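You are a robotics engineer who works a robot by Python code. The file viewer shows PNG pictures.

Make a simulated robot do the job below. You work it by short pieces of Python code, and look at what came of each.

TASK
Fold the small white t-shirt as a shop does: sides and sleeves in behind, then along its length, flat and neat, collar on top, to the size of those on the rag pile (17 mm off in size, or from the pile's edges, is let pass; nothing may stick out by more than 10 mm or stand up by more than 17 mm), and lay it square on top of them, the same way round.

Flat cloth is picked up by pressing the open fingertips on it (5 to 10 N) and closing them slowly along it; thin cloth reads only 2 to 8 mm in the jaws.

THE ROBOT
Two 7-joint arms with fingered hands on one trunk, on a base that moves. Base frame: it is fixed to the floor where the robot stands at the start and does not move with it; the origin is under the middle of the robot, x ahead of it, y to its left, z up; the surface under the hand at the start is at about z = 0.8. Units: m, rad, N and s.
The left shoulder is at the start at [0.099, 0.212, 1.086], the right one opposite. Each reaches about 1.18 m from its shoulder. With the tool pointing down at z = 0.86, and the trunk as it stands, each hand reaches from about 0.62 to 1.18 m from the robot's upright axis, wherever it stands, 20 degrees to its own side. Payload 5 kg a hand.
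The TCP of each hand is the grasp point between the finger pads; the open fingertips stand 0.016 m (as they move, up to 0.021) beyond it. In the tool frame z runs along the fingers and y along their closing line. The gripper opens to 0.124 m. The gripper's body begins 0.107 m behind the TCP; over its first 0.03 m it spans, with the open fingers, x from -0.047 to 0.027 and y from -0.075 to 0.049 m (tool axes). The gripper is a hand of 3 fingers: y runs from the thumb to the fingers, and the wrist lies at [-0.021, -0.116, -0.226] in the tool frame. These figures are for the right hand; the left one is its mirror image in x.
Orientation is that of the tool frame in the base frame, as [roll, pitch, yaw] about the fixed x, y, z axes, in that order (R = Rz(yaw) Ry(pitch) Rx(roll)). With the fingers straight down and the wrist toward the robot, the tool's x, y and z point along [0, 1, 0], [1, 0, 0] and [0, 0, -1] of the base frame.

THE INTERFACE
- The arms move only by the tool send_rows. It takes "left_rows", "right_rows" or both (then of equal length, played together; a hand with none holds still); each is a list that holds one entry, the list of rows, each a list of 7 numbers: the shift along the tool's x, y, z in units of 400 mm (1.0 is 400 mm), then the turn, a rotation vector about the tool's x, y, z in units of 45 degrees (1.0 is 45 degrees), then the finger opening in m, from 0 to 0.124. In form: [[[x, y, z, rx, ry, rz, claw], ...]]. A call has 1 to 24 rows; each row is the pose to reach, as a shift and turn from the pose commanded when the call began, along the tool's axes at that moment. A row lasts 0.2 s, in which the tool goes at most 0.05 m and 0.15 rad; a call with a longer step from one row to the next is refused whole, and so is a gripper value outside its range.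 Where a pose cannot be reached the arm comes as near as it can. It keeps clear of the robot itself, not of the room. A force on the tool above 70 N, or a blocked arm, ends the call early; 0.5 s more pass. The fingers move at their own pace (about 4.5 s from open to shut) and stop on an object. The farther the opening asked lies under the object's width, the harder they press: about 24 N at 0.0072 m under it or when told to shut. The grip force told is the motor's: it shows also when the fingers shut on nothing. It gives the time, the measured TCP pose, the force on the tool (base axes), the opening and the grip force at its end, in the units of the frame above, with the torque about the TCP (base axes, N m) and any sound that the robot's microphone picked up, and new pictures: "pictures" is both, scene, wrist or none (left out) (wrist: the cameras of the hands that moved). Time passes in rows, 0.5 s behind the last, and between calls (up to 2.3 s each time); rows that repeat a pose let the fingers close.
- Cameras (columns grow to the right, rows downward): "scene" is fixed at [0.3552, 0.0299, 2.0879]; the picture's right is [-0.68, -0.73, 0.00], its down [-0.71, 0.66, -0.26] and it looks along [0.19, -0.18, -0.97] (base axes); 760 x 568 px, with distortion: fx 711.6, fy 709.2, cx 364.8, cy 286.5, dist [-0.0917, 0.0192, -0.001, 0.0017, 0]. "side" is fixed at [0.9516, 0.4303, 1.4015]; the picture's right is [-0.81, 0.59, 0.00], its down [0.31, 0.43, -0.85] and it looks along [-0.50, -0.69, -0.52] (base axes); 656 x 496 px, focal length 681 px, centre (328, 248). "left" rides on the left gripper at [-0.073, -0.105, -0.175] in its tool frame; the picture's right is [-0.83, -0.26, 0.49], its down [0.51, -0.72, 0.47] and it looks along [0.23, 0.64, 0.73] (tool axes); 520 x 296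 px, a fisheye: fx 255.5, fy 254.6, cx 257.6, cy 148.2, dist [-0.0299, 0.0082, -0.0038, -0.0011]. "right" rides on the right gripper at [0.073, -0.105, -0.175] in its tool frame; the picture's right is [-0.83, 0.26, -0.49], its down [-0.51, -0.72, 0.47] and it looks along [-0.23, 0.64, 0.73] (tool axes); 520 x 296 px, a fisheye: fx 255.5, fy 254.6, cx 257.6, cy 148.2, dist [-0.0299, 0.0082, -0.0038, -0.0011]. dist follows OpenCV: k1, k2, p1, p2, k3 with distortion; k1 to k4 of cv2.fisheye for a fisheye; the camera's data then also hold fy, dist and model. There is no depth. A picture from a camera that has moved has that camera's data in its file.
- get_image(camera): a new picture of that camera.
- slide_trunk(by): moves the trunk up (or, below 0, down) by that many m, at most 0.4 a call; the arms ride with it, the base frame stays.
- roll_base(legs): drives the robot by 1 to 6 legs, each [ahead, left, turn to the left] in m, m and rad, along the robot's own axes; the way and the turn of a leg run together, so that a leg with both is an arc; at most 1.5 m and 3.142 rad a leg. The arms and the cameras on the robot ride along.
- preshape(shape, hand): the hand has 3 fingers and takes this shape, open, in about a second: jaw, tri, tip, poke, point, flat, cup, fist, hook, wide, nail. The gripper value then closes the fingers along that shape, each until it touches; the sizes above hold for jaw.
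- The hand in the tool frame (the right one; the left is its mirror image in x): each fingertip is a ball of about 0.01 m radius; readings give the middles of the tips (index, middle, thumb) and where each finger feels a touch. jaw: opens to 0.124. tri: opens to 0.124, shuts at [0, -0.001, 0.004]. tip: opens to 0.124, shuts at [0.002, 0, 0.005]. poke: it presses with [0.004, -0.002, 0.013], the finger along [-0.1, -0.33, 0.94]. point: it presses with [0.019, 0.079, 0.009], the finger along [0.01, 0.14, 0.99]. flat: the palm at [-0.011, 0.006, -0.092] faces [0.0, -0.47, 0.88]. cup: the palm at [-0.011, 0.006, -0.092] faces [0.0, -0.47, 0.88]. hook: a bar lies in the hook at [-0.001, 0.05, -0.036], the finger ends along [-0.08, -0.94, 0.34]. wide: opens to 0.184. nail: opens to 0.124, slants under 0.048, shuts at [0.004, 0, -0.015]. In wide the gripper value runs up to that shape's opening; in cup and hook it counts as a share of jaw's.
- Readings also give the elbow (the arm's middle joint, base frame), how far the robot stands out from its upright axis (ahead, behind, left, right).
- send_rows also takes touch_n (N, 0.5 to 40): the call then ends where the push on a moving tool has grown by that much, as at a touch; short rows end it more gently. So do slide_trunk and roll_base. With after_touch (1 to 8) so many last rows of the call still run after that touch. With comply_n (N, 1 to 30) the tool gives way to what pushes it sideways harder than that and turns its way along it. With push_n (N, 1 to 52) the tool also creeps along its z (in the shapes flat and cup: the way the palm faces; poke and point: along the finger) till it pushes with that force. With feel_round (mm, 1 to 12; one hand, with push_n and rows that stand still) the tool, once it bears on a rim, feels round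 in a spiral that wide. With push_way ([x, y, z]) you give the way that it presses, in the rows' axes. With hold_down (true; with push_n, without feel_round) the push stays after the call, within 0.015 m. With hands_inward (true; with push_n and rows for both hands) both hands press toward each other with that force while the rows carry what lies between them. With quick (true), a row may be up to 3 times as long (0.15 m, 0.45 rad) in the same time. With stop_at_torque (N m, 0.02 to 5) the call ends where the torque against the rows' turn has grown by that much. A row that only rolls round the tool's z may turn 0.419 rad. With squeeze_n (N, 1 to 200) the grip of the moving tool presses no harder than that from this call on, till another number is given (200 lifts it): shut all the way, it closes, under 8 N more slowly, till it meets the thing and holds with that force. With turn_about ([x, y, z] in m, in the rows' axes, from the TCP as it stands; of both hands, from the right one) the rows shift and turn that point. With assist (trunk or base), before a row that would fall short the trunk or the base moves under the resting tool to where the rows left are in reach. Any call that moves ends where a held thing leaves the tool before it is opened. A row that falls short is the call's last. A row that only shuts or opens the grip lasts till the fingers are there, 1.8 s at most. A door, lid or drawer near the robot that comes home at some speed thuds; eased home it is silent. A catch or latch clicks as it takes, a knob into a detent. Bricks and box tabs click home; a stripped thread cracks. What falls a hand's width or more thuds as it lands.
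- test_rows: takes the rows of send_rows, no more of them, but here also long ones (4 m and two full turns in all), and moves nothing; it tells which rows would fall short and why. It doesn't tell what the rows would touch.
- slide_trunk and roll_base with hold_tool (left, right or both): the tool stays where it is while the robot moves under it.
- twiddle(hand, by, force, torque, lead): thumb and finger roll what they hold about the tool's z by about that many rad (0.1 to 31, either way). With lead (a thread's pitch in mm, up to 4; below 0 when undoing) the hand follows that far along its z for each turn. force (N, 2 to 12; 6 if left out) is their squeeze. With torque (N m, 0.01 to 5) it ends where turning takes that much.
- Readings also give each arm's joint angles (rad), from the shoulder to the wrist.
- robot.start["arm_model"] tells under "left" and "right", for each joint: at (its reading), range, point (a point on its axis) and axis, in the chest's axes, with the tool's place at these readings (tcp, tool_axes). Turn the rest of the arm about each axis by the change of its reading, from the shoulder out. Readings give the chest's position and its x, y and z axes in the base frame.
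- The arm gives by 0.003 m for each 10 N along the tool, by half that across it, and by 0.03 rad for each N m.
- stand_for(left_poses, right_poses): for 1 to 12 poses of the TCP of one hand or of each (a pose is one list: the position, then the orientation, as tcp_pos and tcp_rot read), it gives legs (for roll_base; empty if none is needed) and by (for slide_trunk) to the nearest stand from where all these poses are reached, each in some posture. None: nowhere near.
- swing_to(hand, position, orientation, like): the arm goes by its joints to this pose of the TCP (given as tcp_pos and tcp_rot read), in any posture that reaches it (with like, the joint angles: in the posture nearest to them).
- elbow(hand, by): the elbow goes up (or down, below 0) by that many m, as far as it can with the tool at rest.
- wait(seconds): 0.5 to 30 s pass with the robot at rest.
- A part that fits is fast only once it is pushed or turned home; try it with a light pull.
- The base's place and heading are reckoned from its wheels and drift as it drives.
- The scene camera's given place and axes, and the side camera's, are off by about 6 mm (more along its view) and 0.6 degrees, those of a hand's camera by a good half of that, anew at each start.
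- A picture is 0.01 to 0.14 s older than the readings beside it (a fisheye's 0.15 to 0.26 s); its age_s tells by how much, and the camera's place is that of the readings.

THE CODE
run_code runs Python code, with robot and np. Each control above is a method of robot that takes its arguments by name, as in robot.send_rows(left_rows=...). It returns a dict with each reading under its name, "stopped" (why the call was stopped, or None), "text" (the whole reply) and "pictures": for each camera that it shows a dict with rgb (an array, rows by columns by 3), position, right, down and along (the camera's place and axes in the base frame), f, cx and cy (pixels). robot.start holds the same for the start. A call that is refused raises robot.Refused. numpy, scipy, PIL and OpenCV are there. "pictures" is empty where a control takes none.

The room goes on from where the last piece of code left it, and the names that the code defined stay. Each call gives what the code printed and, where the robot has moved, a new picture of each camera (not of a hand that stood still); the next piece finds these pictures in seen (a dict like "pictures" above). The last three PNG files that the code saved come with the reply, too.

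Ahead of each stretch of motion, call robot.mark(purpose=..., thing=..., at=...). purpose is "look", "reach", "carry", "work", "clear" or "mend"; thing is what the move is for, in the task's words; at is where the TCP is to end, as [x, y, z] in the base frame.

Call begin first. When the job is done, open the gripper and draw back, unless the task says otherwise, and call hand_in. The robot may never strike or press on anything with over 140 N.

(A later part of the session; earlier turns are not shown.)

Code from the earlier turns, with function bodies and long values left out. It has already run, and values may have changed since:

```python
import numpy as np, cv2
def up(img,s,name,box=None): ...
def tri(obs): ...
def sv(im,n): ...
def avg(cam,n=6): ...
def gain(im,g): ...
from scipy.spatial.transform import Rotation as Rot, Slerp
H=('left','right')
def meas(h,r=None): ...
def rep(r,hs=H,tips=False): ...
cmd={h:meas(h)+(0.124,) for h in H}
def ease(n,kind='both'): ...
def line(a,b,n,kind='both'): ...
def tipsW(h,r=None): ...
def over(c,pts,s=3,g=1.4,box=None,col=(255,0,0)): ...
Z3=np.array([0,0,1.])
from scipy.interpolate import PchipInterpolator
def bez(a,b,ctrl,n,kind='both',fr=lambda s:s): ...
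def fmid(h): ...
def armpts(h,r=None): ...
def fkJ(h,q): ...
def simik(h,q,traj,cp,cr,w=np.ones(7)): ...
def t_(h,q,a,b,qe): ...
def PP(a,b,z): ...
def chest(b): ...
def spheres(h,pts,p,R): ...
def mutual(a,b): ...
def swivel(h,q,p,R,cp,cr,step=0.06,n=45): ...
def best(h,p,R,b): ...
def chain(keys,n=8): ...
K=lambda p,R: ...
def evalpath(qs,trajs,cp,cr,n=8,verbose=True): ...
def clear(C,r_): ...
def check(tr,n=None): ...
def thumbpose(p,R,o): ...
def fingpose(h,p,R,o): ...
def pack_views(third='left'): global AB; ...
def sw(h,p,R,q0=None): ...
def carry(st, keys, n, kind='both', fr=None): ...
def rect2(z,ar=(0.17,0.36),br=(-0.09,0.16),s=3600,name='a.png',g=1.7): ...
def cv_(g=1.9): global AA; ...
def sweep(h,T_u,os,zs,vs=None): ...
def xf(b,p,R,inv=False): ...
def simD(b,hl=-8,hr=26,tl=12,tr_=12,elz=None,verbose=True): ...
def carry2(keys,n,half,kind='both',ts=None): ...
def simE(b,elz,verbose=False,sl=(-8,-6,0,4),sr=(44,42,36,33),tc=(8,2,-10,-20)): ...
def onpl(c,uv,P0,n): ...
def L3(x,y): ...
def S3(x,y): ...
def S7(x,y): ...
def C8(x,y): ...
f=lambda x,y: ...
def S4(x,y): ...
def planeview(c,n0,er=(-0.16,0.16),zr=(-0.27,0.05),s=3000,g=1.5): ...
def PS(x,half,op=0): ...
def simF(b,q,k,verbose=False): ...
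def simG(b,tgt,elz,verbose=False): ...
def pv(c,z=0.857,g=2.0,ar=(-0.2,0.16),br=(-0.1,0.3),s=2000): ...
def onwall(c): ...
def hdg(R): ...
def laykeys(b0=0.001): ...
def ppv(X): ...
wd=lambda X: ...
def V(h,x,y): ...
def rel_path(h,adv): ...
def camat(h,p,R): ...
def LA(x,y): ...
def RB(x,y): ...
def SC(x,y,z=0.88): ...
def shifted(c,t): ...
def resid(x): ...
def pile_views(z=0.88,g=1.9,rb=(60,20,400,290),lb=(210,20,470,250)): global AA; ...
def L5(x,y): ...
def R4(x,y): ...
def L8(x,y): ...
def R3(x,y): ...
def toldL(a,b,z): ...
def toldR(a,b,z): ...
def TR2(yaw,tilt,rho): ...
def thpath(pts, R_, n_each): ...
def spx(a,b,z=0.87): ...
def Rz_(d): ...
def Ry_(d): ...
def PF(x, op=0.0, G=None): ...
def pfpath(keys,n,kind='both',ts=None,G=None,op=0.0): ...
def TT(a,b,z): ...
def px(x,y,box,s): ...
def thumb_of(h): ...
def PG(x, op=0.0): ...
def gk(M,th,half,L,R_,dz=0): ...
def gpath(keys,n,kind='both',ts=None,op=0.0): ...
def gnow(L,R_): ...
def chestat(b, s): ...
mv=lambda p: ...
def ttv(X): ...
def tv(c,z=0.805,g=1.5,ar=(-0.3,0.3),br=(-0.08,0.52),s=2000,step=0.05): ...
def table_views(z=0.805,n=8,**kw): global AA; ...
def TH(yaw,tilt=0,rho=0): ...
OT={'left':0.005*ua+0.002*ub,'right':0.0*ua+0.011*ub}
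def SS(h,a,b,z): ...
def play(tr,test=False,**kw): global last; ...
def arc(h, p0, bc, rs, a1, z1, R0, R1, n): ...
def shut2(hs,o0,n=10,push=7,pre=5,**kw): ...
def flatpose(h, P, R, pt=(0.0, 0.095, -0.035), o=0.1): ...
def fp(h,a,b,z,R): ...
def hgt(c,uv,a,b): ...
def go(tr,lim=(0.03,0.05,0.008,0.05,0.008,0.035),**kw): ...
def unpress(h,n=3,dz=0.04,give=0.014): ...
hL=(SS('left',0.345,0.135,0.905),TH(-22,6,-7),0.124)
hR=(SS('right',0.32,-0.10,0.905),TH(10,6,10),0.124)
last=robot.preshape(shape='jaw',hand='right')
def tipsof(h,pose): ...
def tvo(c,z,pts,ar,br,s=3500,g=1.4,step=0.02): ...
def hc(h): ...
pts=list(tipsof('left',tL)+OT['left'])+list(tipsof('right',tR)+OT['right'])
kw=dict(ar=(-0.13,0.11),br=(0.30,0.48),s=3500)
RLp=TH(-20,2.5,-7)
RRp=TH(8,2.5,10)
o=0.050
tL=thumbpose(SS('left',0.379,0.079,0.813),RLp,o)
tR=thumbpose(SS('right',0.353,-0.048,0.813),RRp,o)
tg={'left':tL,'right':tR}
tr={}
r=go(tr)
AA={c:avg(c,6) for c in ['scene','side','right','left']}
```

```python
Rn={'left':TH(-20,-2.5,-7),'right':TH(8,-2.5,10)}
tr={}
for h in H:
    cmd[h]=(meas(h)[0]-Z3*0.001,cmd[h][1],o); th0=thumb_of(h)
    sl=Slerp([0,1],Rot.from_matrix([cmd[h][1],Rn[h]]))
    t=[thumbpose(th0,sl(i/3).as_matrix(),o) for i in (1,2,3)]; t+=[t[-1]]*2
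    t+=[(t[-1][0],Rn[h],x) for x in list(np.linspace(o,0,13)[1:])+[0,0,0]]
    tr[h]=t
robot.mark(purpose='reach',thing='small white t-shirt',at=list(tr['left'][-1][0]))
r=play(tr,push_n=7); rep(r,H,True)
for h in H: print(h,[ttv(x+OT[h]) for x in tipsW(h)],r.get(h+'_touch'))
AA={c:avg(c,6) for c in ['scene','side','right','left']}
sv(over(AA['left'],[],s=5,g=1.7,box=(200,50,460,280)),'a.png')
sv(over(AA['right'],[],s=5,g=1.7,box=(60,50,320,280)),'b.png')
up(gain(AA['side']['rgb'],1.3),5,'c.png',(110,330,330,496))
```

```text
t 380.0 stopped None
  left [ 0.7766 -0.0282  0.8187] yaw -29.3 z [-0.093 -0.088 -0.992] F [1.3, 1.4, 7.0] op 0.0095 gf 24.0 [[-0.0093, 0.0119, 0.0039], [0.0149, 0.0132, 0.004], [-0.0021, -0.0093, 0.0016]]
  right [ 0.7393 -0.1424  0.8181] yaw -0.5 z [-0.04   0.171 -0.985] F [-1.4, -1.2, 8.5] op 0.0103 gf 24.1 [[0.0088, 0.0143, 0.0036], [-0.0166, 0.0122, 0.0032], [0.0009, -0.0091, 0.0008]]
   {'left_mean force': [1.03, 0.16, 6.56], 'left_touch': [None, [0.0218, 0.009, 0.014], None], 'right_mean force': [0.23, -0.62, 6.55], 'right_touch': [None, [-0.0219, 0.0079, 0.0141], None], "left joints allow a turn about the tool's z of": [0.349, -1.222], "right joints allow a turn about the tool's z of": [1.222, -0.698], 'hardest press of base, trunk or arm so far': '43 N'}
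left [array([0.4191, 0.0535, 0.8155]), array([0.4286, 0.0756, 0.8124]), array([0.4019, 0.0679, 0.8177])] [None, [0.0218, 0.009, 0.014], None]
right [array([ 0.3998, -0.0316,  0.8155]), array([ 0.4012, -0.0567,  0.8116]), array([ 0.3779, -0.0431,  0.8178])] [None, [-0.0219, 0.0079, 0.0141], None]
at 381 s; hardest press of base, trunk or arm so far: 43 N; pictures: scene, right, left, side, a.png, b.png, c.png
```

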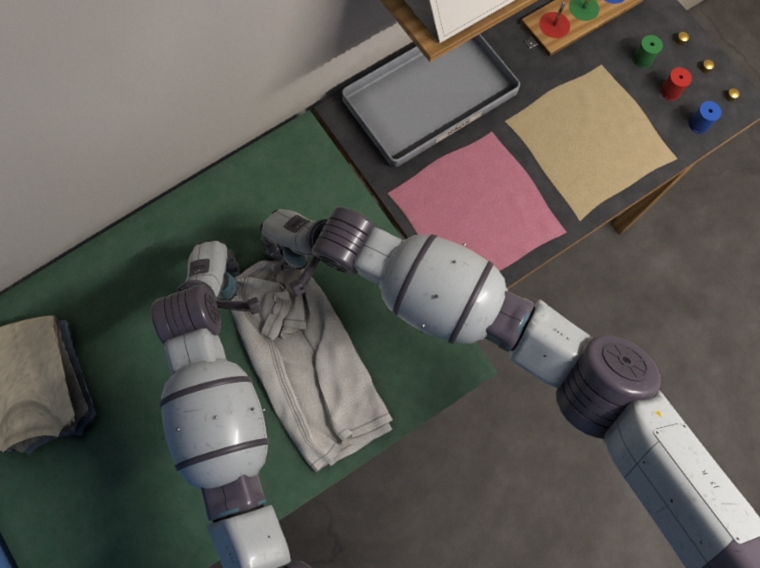

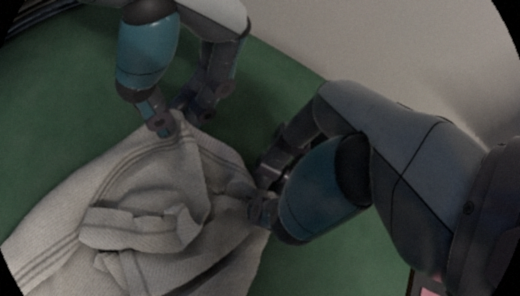

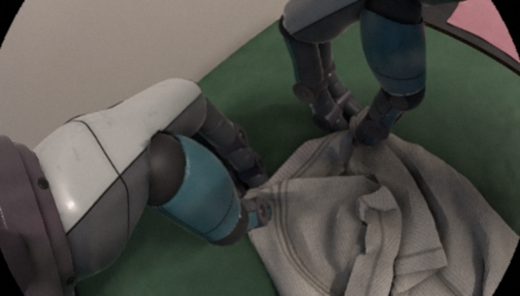

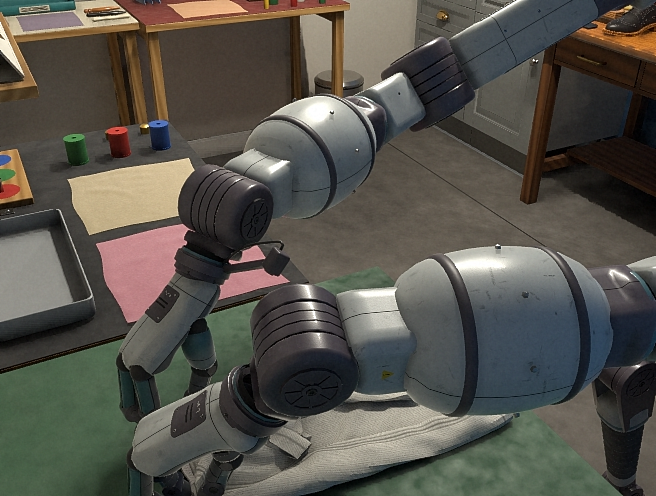

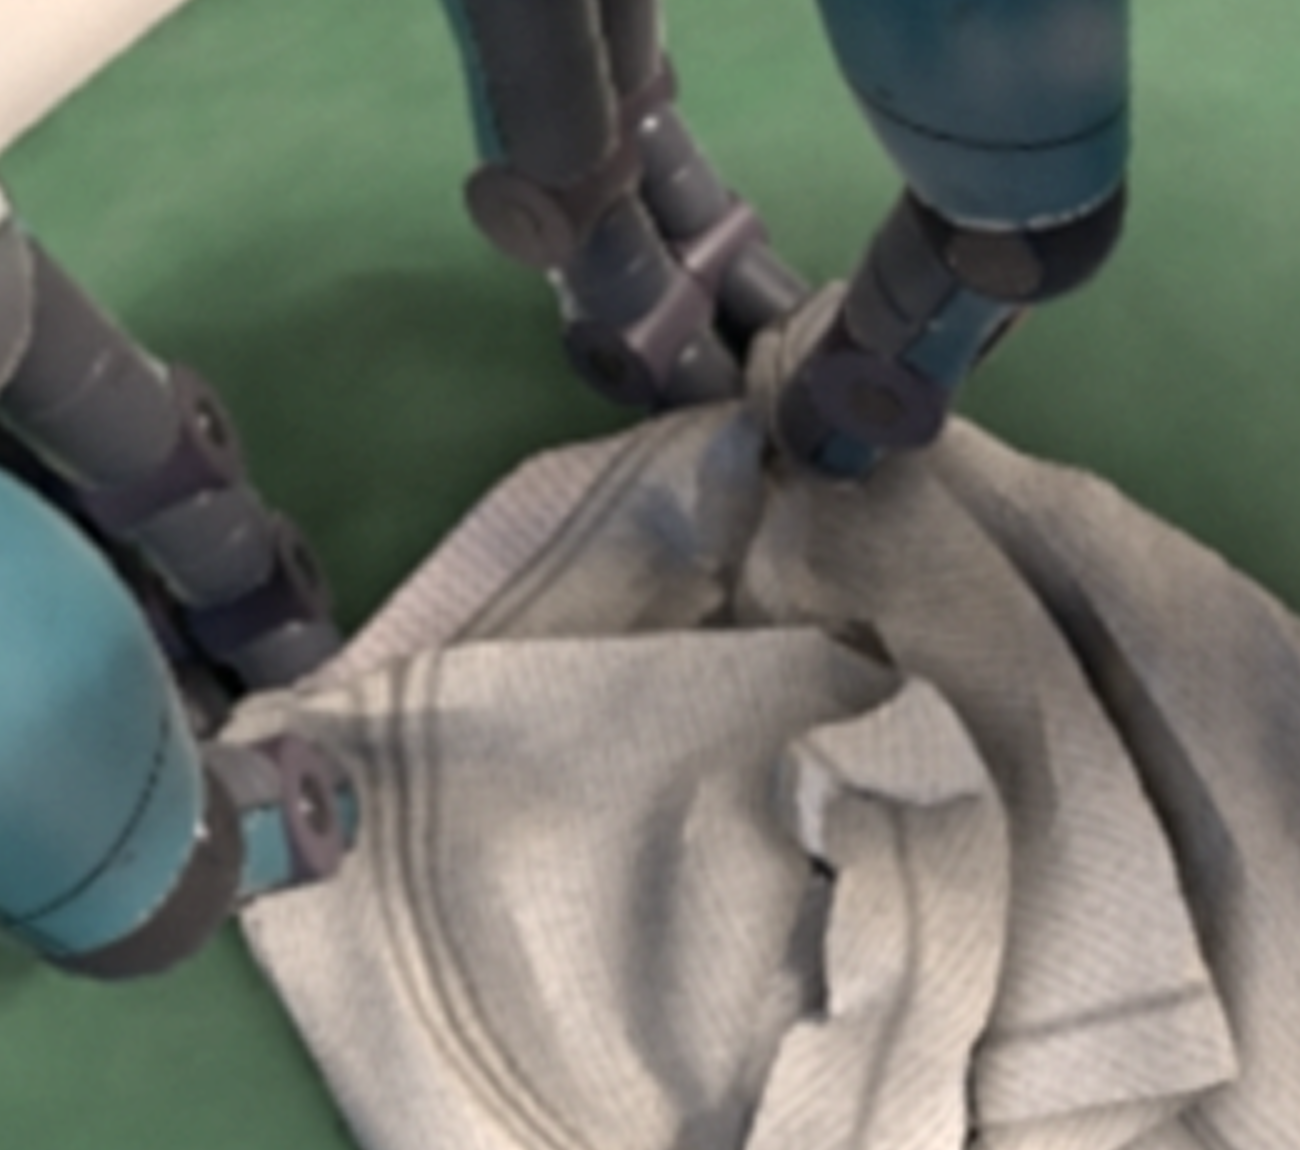

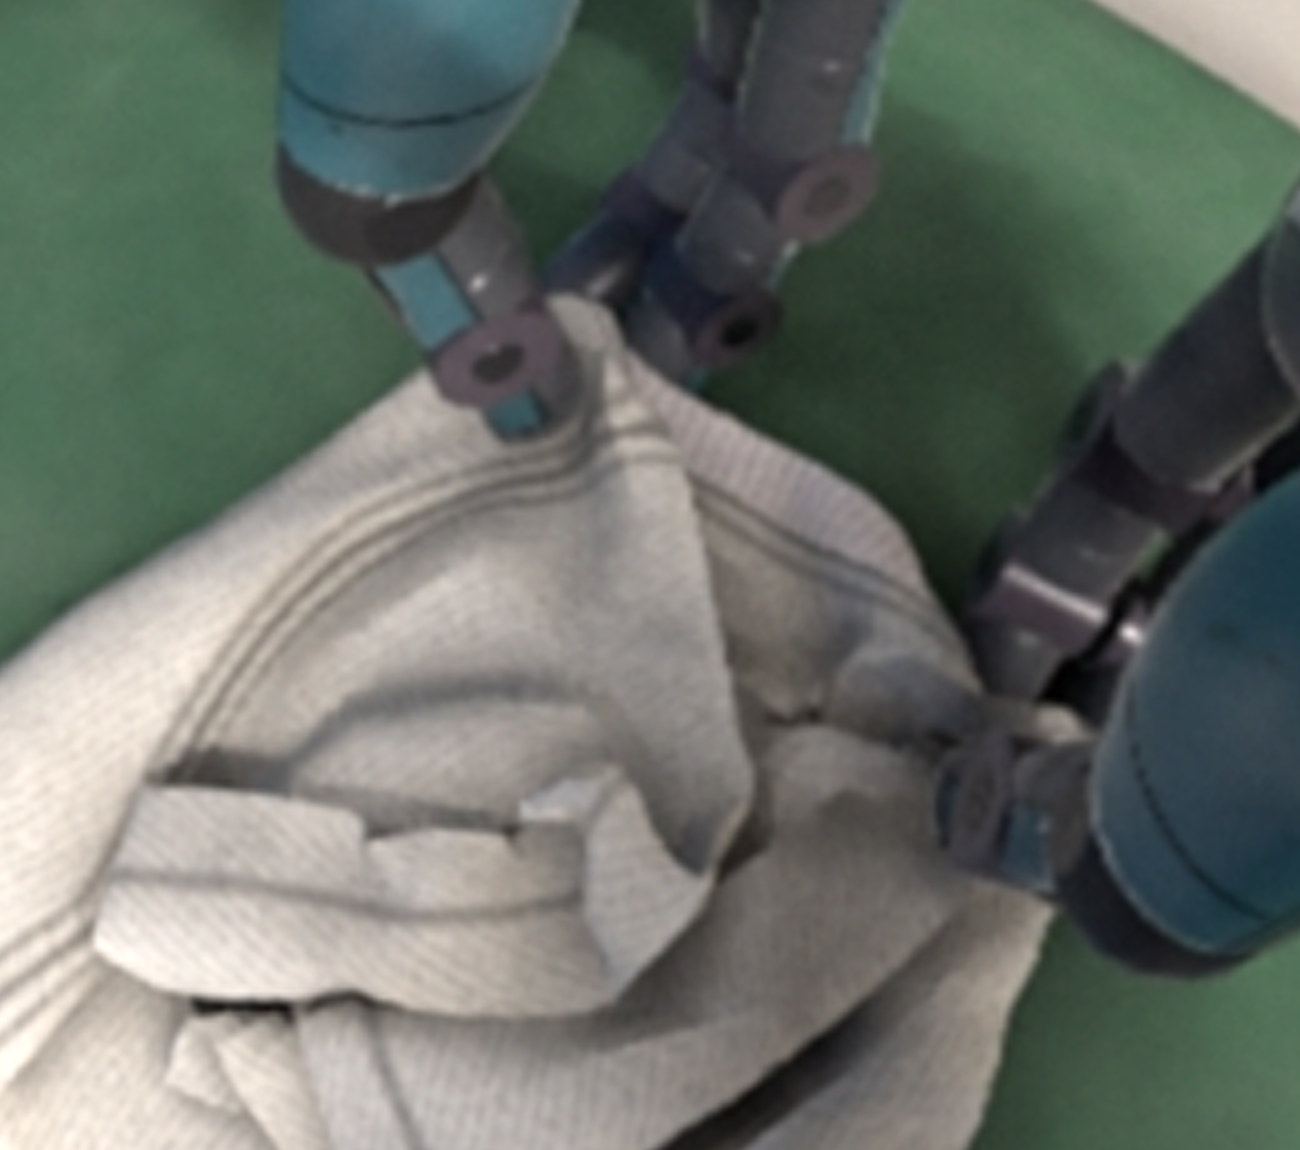

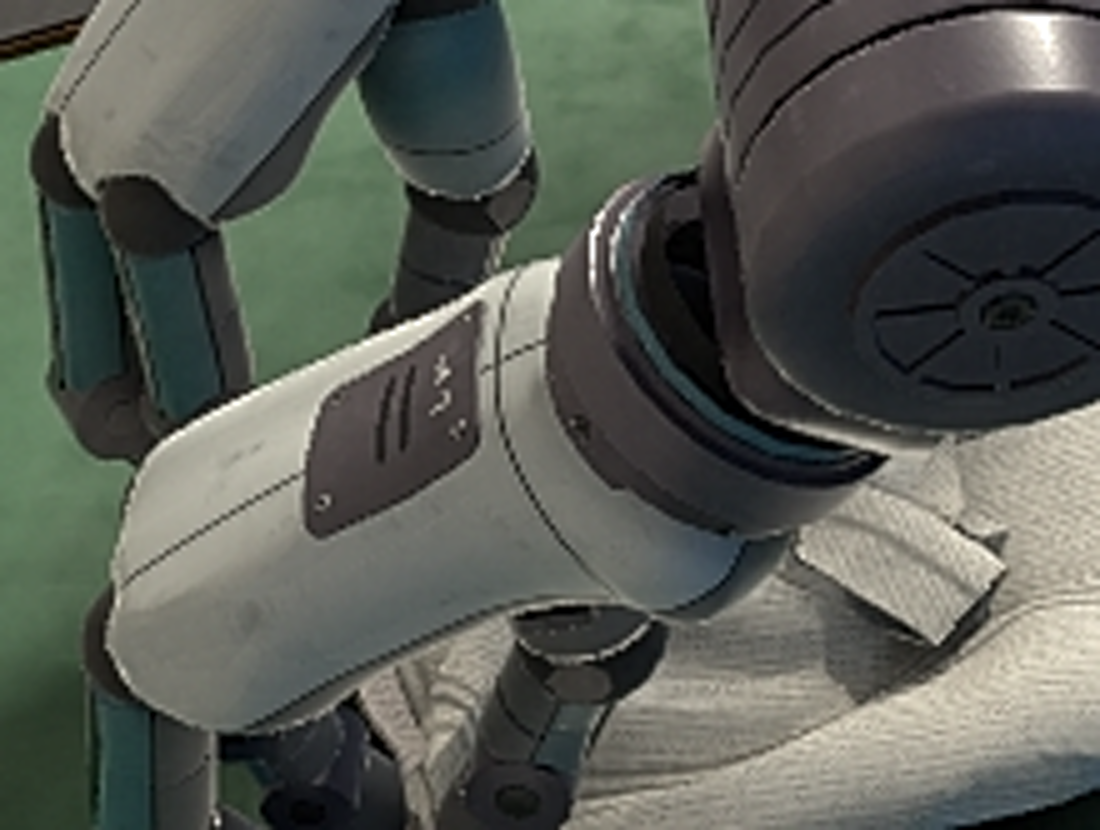

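```python
for h in H: print(h,ttv(cmd[h][0]+OT[h]))
eL=(SS('left',0.450,0.095,0.865),TH(-17,6,-7),0.0); eR=(SS('right',0.440,-0.030,0.865),TH(15,6,10),0.0)
tr={'left':bez(cmd['left'],eL,[cmd['left'][0]+Z3*0.035],9),'right':bez(cmd['right'],eR,[cmd['right'][0]+Z3*0.035],9)}
robot.mark(purpose='work',thing='small white t-shirt',at=list(eL[0]))
r=go(tr); rep(r)
for h in H: print(h,(meas(h)[0]-cmd[h][0]).round(4))
AA={c:avg(c,6) for c in ['scene','side','right','left']}
sv(tv(AA['scene'],0.81,ar=(-0.22,0.22),br=(-0.05,0.5),s=2000),'a.png')
sv(np.vstack([over(AA['left'],[],s=3,g=1.7,box=(160,30,520,296)),over(AA['right'],[],s=3,g=1.7,box=(0,30,360,296))]),'b.png')
up(gain(AA['side']['rgb'],1.3),3,'c.png',(60,280,530,496))
```

```text
left [0.4115 0.0667 0.8187]
right [ 0.3871 -0.0428  0.8181]
   Lpanel Lwall Ltab Rwall Rtab mutual mgL mgR errL errR
0 [ 0.299  0.17   0.116  0.173  0.114  0.032  0.561  0.583 -0.    -0.001] [0.3  0.26 1.07] [ 0.23 -0.29  1.1 ]
Traceback (most recent call last):
  File "code194", line 5, in <module>
    r=go(tr); rep(r)
  File "code184", line 3, in go
    if (m[:6]<np.array(lim)).any(): raise RuntimeError('clearance '+str(m))
                                    ^^^^^^^^^^^^^^^^^^^^^^^^^^^^^^^^^^^^^^^
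RuntimeError: clearance [ 0.2993  0.1704  0.1164  0.1735  0.1142  0.0318  0.5612  0.5826 -0.0002
 -0.0007]
at 381 s; hardest press of base, trunk or arm so far: 43 N; pictures: none, as the robot has not moved
```

```python
LIM=(0.03,0.05,0.008,0.05,0.008,0.028)
r=go(tr,lim=LIM); rep(r)
for h in H: print(h,(meas(h)[0]-cmd[h][0]).round(4))
def looks(z=0.81):
    global AA
    AA={c:avg(c,6) for c in ['scene','side','right','left']}
    sv(tv(AA['scene'],z,ar=(-0.22,0.22),br=(-0.1,0.5),s=1800),'a.png')
    sv(np.vstack([over(AA['left'],[],s=3,g=1.7,box=(160,30,520,296)),over(AA['right'],[],s=3,g=1.7,box=(0,30,360,296))]),'b.png')
    up(gain(AA['side']['rgb'],1.3),3,'c.png',(110,230,580,496))
looks()
```

```text
Lpanel Lwall Ltab Rwall Rtab mutual mgL mgR errL errR
0 [ 0.299  0.17   0.116  0.173  0.114  0.032  0.561  0.583 -0.    -0.001] [0.3  0.26 1.07] [ 0.23 -0.29  1.1 ]
t 383.2 stopped None
  left [ 0.8193 -0.0062  0.8594] yaw -25.3 z [ 0.038 -0.153 -0.987] F [0.1, -0.2, 0.0] op 0.0078 gf 10.6 
  right [ 0.7935 -0.1373  0.8602] yaw 5.3 z [ 0.085  0.177 -0.981] F [-0.1, 0.3, -0.6] op 0.0081 gf 11.3 
   {"left joints allow a turn about the tool's z of": [0.524, -1.222], "right joints allow a turn about the tool's z of": [1.222, -0.349], 'hardest press of base, trunk or arm so far': '43 N'}
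left [ 0.0003 -0.     -0.0056]
right [-0.      0.0005 -0.0048]
at 383 s; hardest press of base, trunk or arm so far: 43 N; pictures: scene, right, left, side, a.png, b.png, c.png
```

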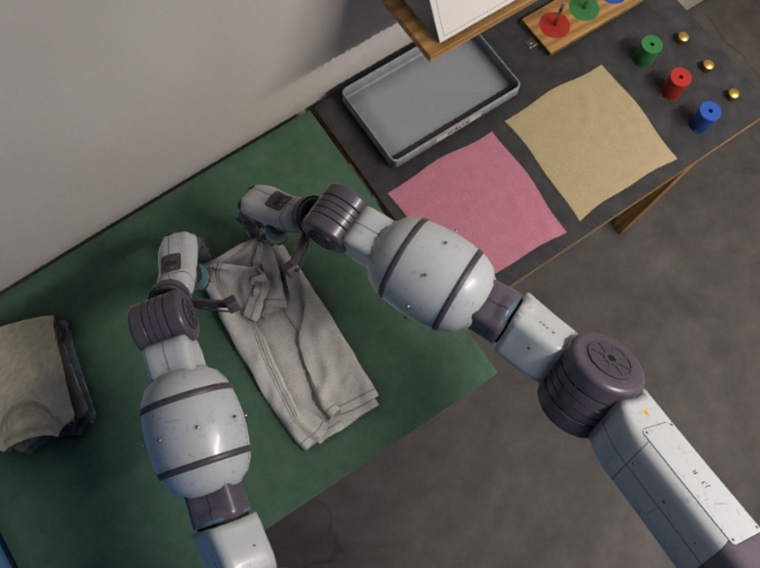

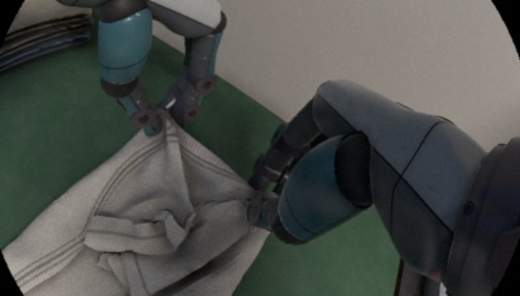

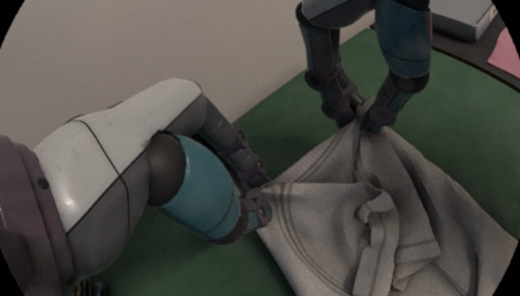

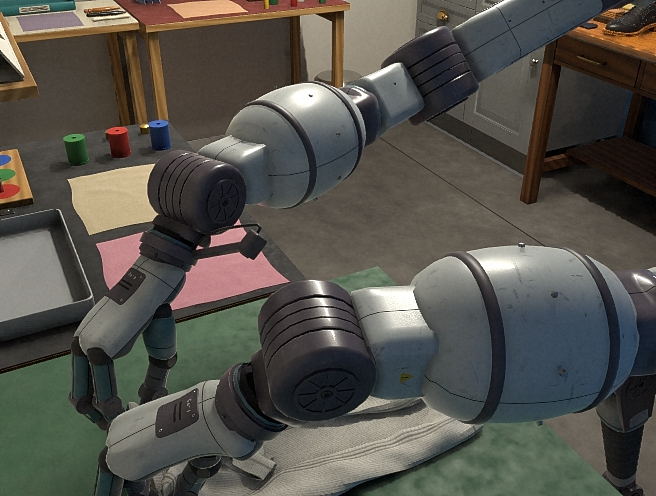

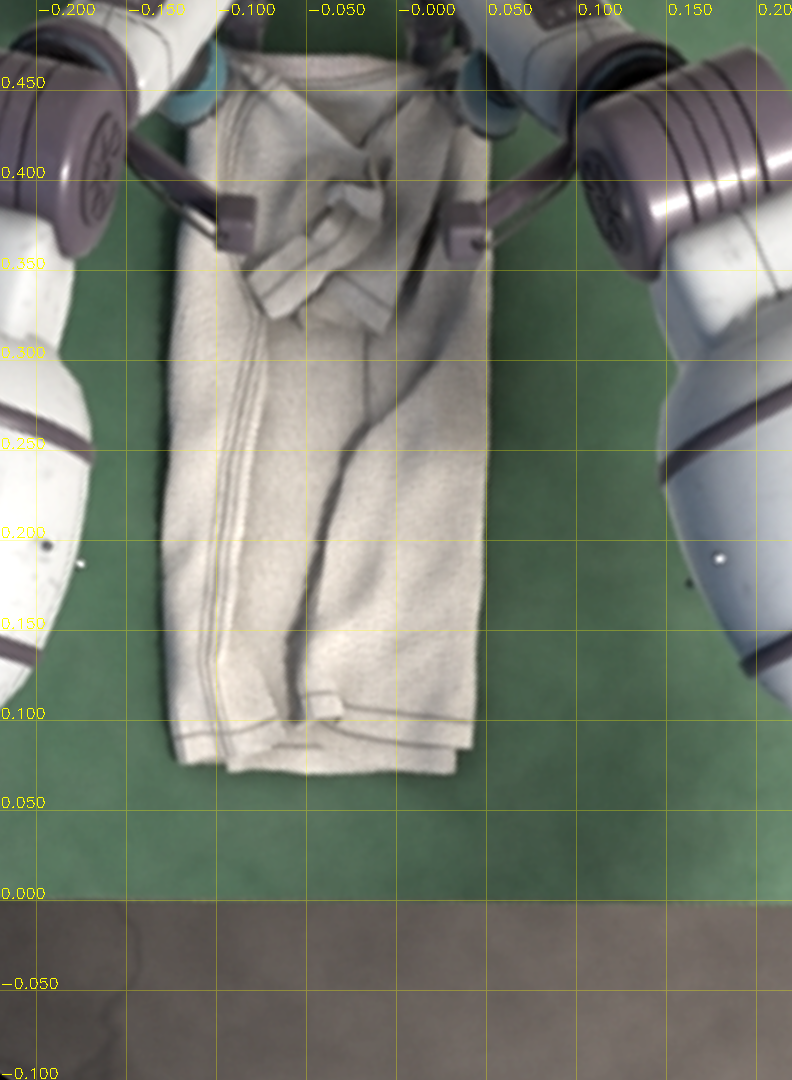

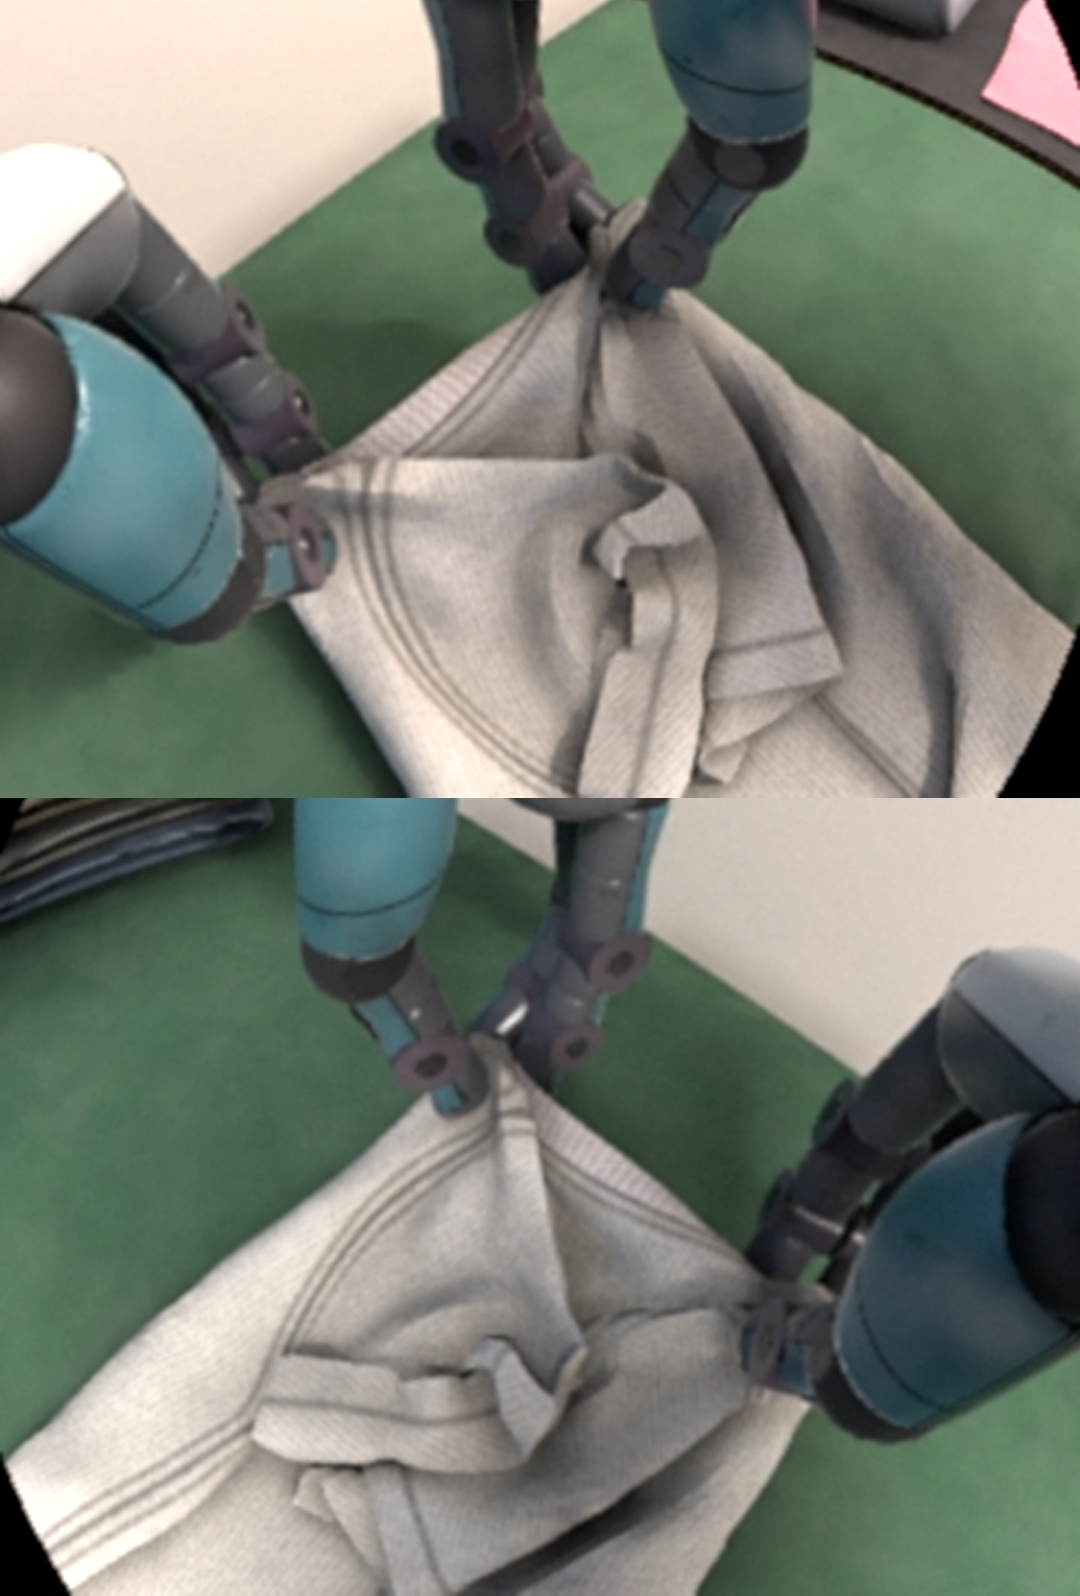

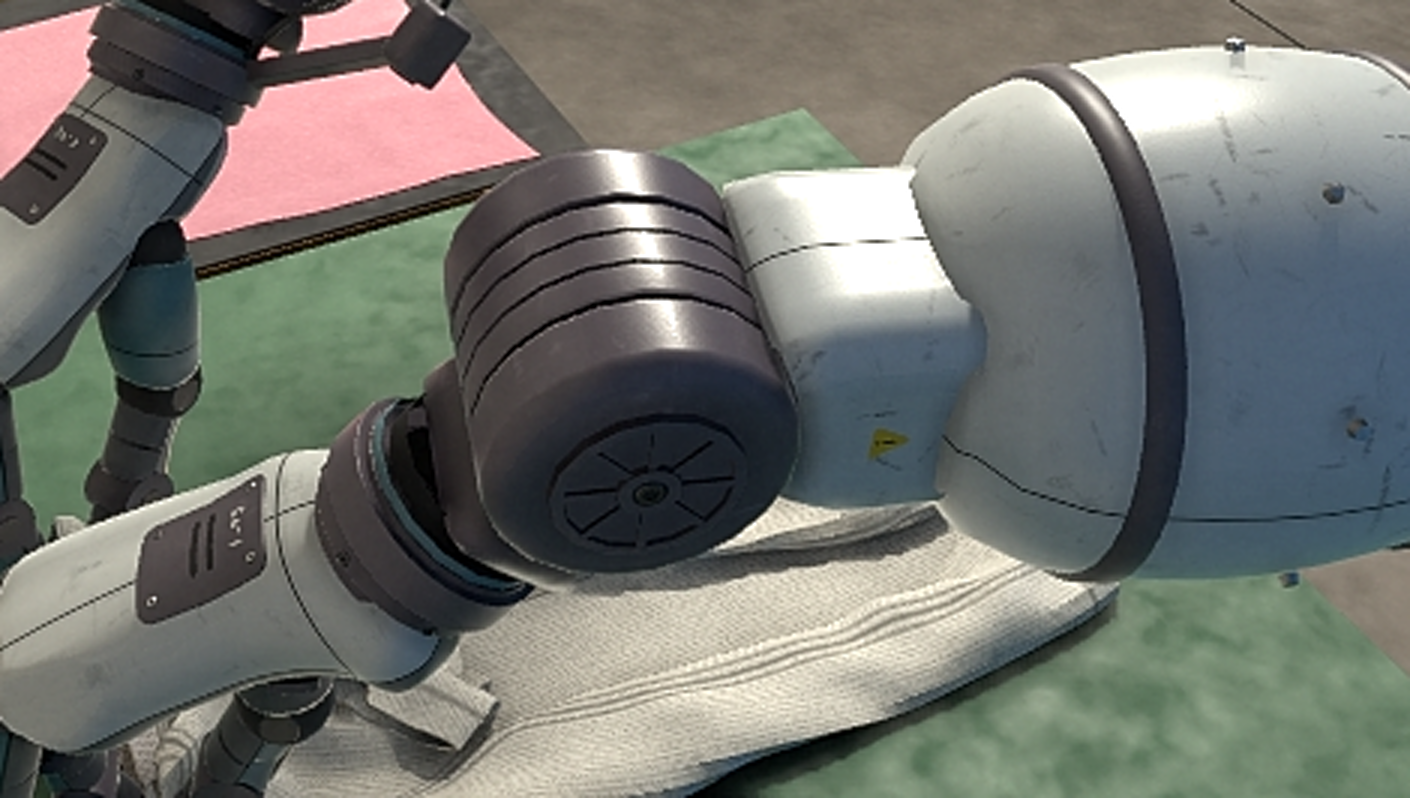

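```python
for h in H: cmd[h]=(meas(h)[0],cmd[h][1],0.0)
def two(a,b,z,half,da,tilt,yl=-17,yr=15,rl=-7,rr=10,o=0.0):
    return {'left':(SS('left',a+da/2,b+half,z),TH(yl,tilt,rl),o),'right':(SS('right',a-da/2,b-half,z),TH(yr,tilt,rr),o)}
def twopath(keys,n,kind='both',ts=None):
    Kk=np.array(keys,float); X=PchipInterpolator(np.linspace(0,1,len(Kk)) if ts is None else ts,Kk)(ease(n,kind))
    S_=[two(*x) for x in X]; return {h:[s[h] for s in S_] for h in H}
K0=[0.445,0.0325,0.860,0.0625,0.010,6,-17,15,-7,10]
K1=[0.395,0.035,0.915,0.0615,0.006,12,-17,16,-7,10]
K2=[0.33,0.037,0.942,0.0615,0.001,19,-17,17,-7,10]
K3=[0.265,0.039,0.940,0.0615,-0.003,26,-17,17,-7,9]
K4=[0.18,0.040,0.895,0.0615,-0.006,36,-17,17,-6,8]
K5=[0.105,0.040,0.840,0.0615,-0.008,44,-17,17,-5,7]
tr=twopath([K0,K1,K2,K3],14); tr2=twopath([K3,K4,K5],12)
print(check({h:tr[h]+tr2[h] for h in H},7))
robot.mark(purpose='work',thing='small white t-shirt',at=list(tr2['left'][-1][0]))
r=go(tr,lim=LIM); rep(r)
looks()
```

```text
Lpanel Lwall Ltab Rwall Rtab mutual mgL mgR errL errR
0 [ 0.211  0.177  0.153  0.179  0.155  0.062  0.617  0.612 -0.001 -0.001] [0.24 0.36 0.99] [ 0.16 -0.39  1.05]
1 [ 0.161  0.282  0.14   0.277  0.161  0.073  0.729  0.788 -0.001 -0.001] [0.16 0.42 0.93] [ 0.08 -0.43  1.  ]
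2 [ 0.152  0.382  0.128  0.372  0.127  0.074  0.507  0.567 -0.001 -0.001] [0.02 0.45 0.87] [-0.04 -0.42  0.91]
3 [ 0.161  0.502  0.075  0.488  0.073  0.072  0.471  0.528 -0.001 -0.001] [-0.08  0.44  0.84] [-0.13 -0.39  0.87]
[ 0.152   0.1768  0.0745  0.1794  0.0735  0.0619  0.4708  0.5282 -0.0012
 -0.0015]
   Lpanel Lwall Ltab Rwall Rtab mutual mgL mgR errL errR
0 [ 0.161  0.177  0.14   0.179  0.155  0.062  0.617  0.612 -0.001 -0.001] [0.16 0.42 0.93] [ 0.08 -0.43  1.  ]
t 386.6 stopped None
  left [0.6352 0.0277 0.9408] yaw -22.5 z [ 0.342 -0.295 -0.892] F [0.6, -0.2, 0.2] op 0.0046 gf 11.1 
  right [ 0.6229 -0.105   0.9389] yaw 4.2 z [ 0.415  0.198 -0.888] F [0.4, 0.0, -0.4] op 0.0035 gf 11.2 
   {"left joints allow a turn about the tool's z of": [3.665, -1.92], "right joints allow a turn about the tool's z of": [2.269, -0.698], 'hardest press of base, trunk or arm so far': '43 N'}
at 387 s; hardest press of base, trunk or arm so far: 43 N; pictures: scene, right, left, side, a.png, b.png, c.png
```

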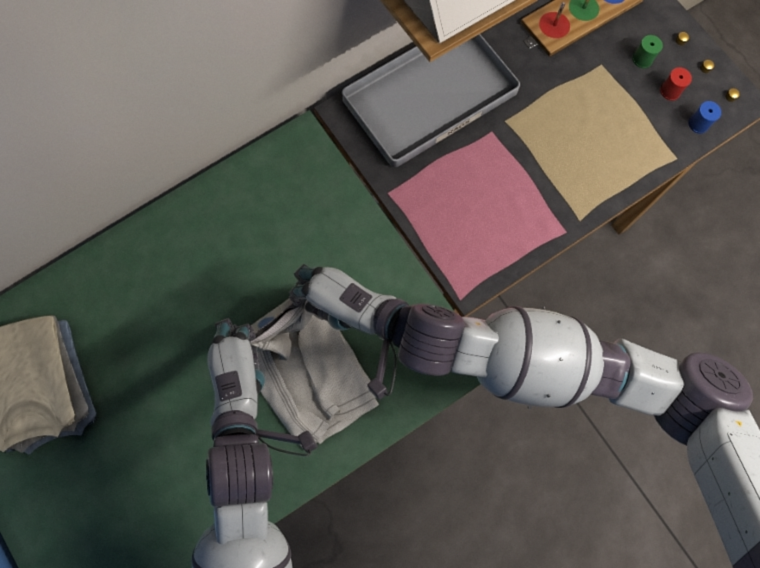

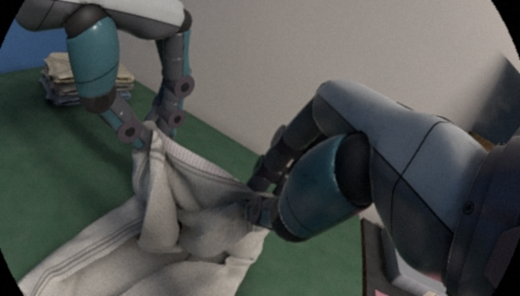

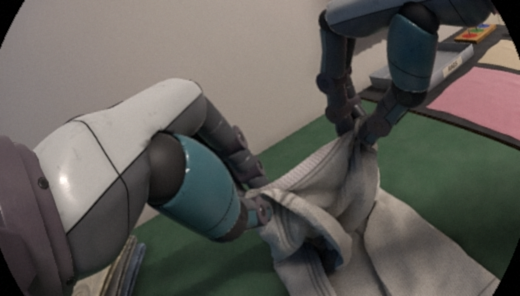

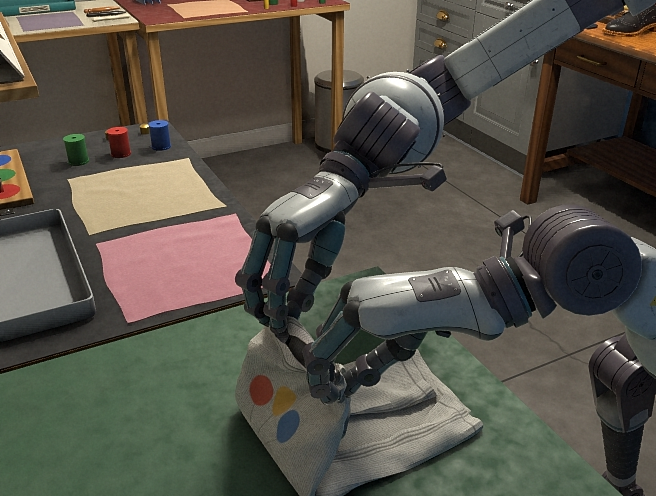

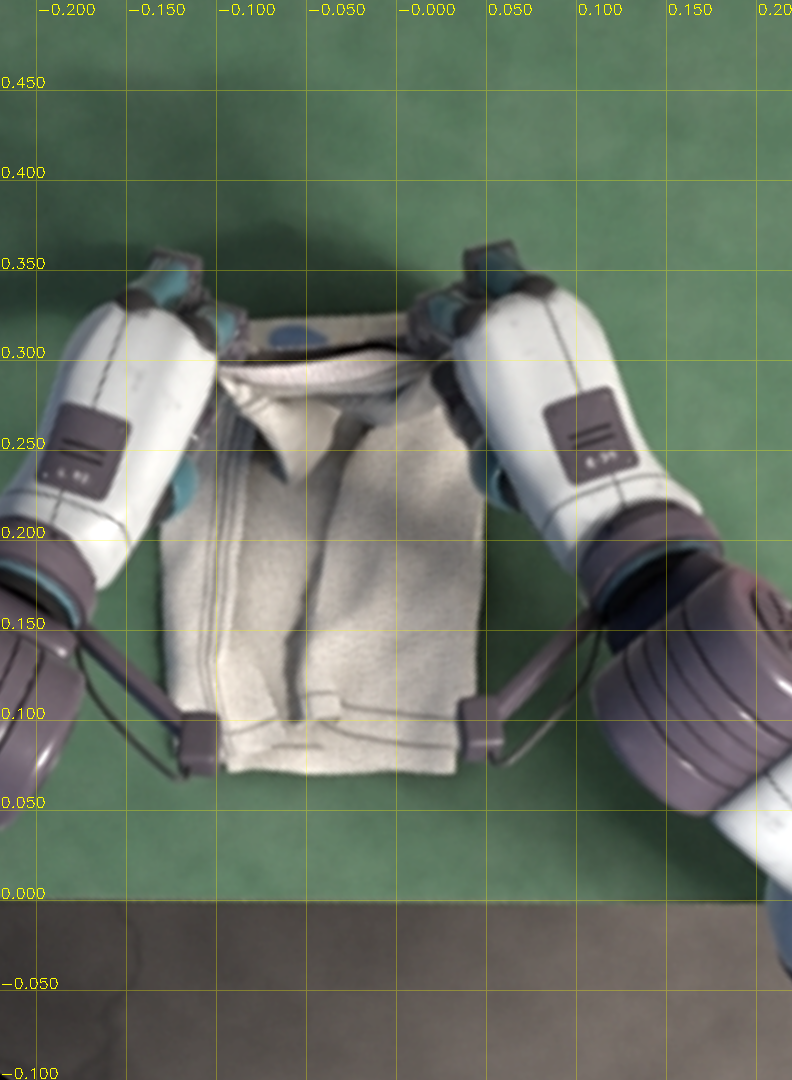

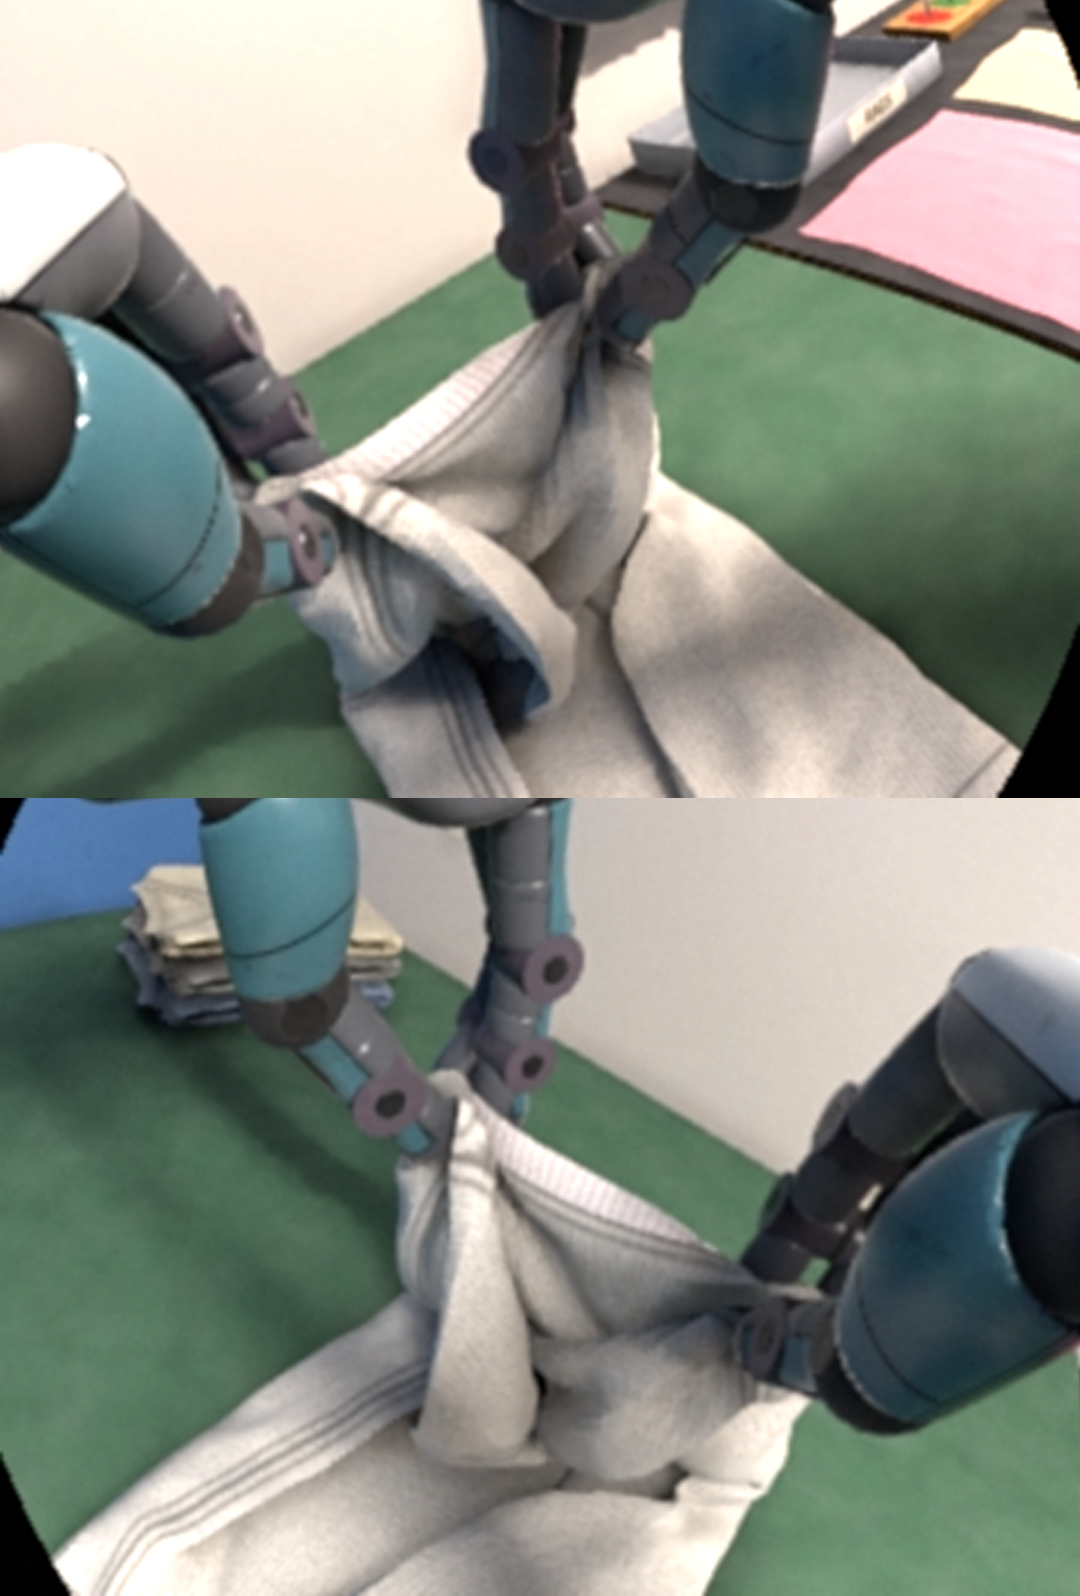

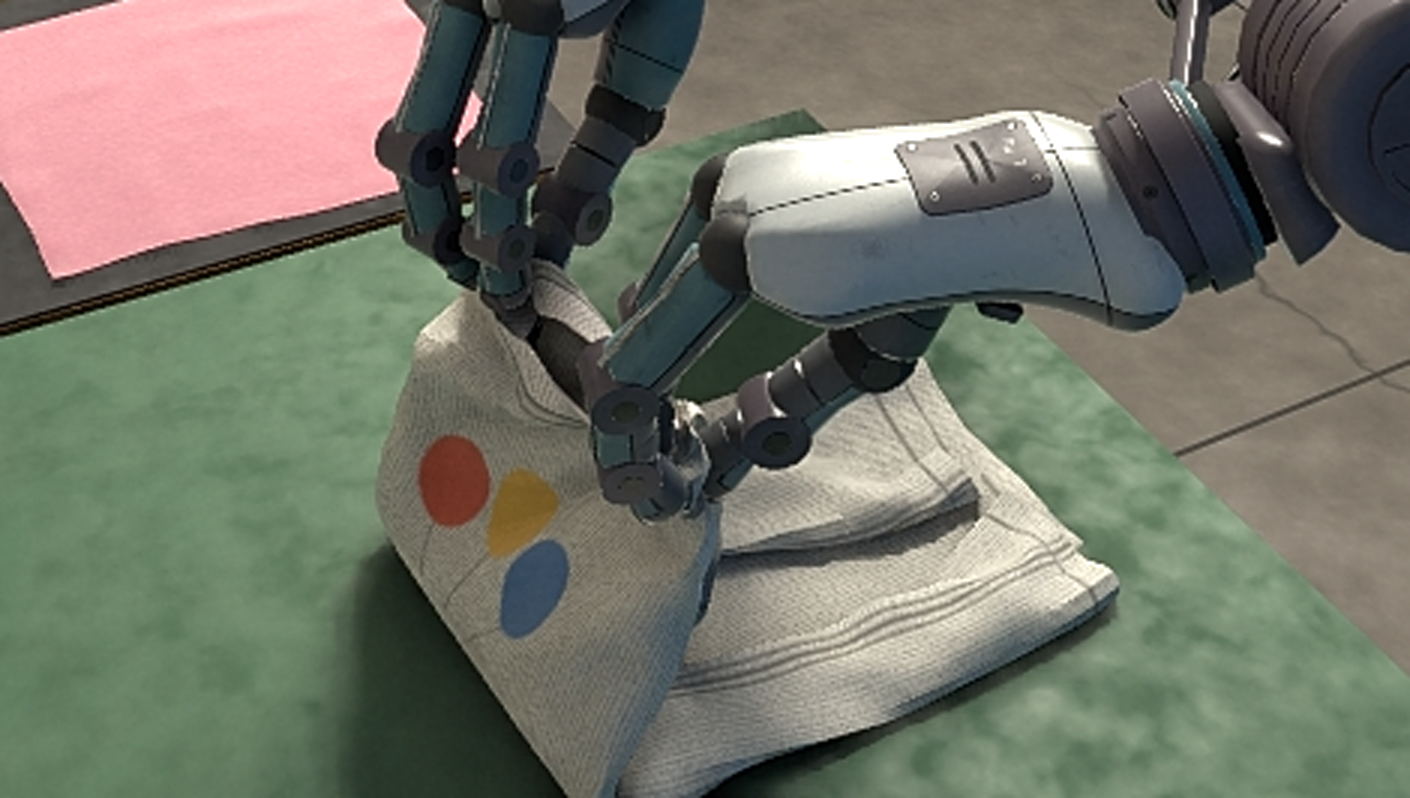

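```python
K3b=[0.215,0.030,0.925,0.0615,-0.005,31,-17,17,-6.5,8.5]
K4=[0.155,0.024,0.892,0.0615,-0.006,37,-17,17,-6,8]
K4b=[0.112,0.031,0.862,0.0615,-0.007,41,-17,17,-5.5,7.5]
K5=[0.082,0.041,0.836,0.0615,-0.008,44,-17,17,-5,7]
tr=twopath([K3,K3b,K4,K4b,K5],14)
robot.mark(purpose='work',thing='small white t-shirt',at=list(tr['left'][-1][0]))
r=go(tr,lim=LIM); rep(r)
looks(0.825)
```

```text
Lpanel Lwall Ltab Rwall Rtab mutual mgL mgR errL errR
0 [ 0.159  0.381  0.075  0.37   0.071  0.072  0.433  0.488 -0.002 -0.002] [-0.1   0.45  0.84] [-0.15 -0.39  0.87]
t 390.8 stopped None
  left [0.4519 0.0587 0.8369] yaw -20.9 z [ 0.596 -0.357 -0.719] F [0.8, -0.4, 0.4] op 0.0019 gf 10.8 
  right [ 0.4451 -0.075   0.8344] yaw 1.8 z [ 0.679  0.181 -0.711] F [0.3, 0.3, -0.3] op 0.0011 gf 10.8 
   {"left joints allow a turn about the tool's z of": [2.094, -0.524], "right joints allow a turn about the tool's z of": [2.967, -2.269], 'hardest press of base, trunk or arm so far': '43 N'}
at 391 s; hardest press of base, trunk or arm so far: 43 N; pictures: scene, right, left, side, a.png, b.png, c.png
```

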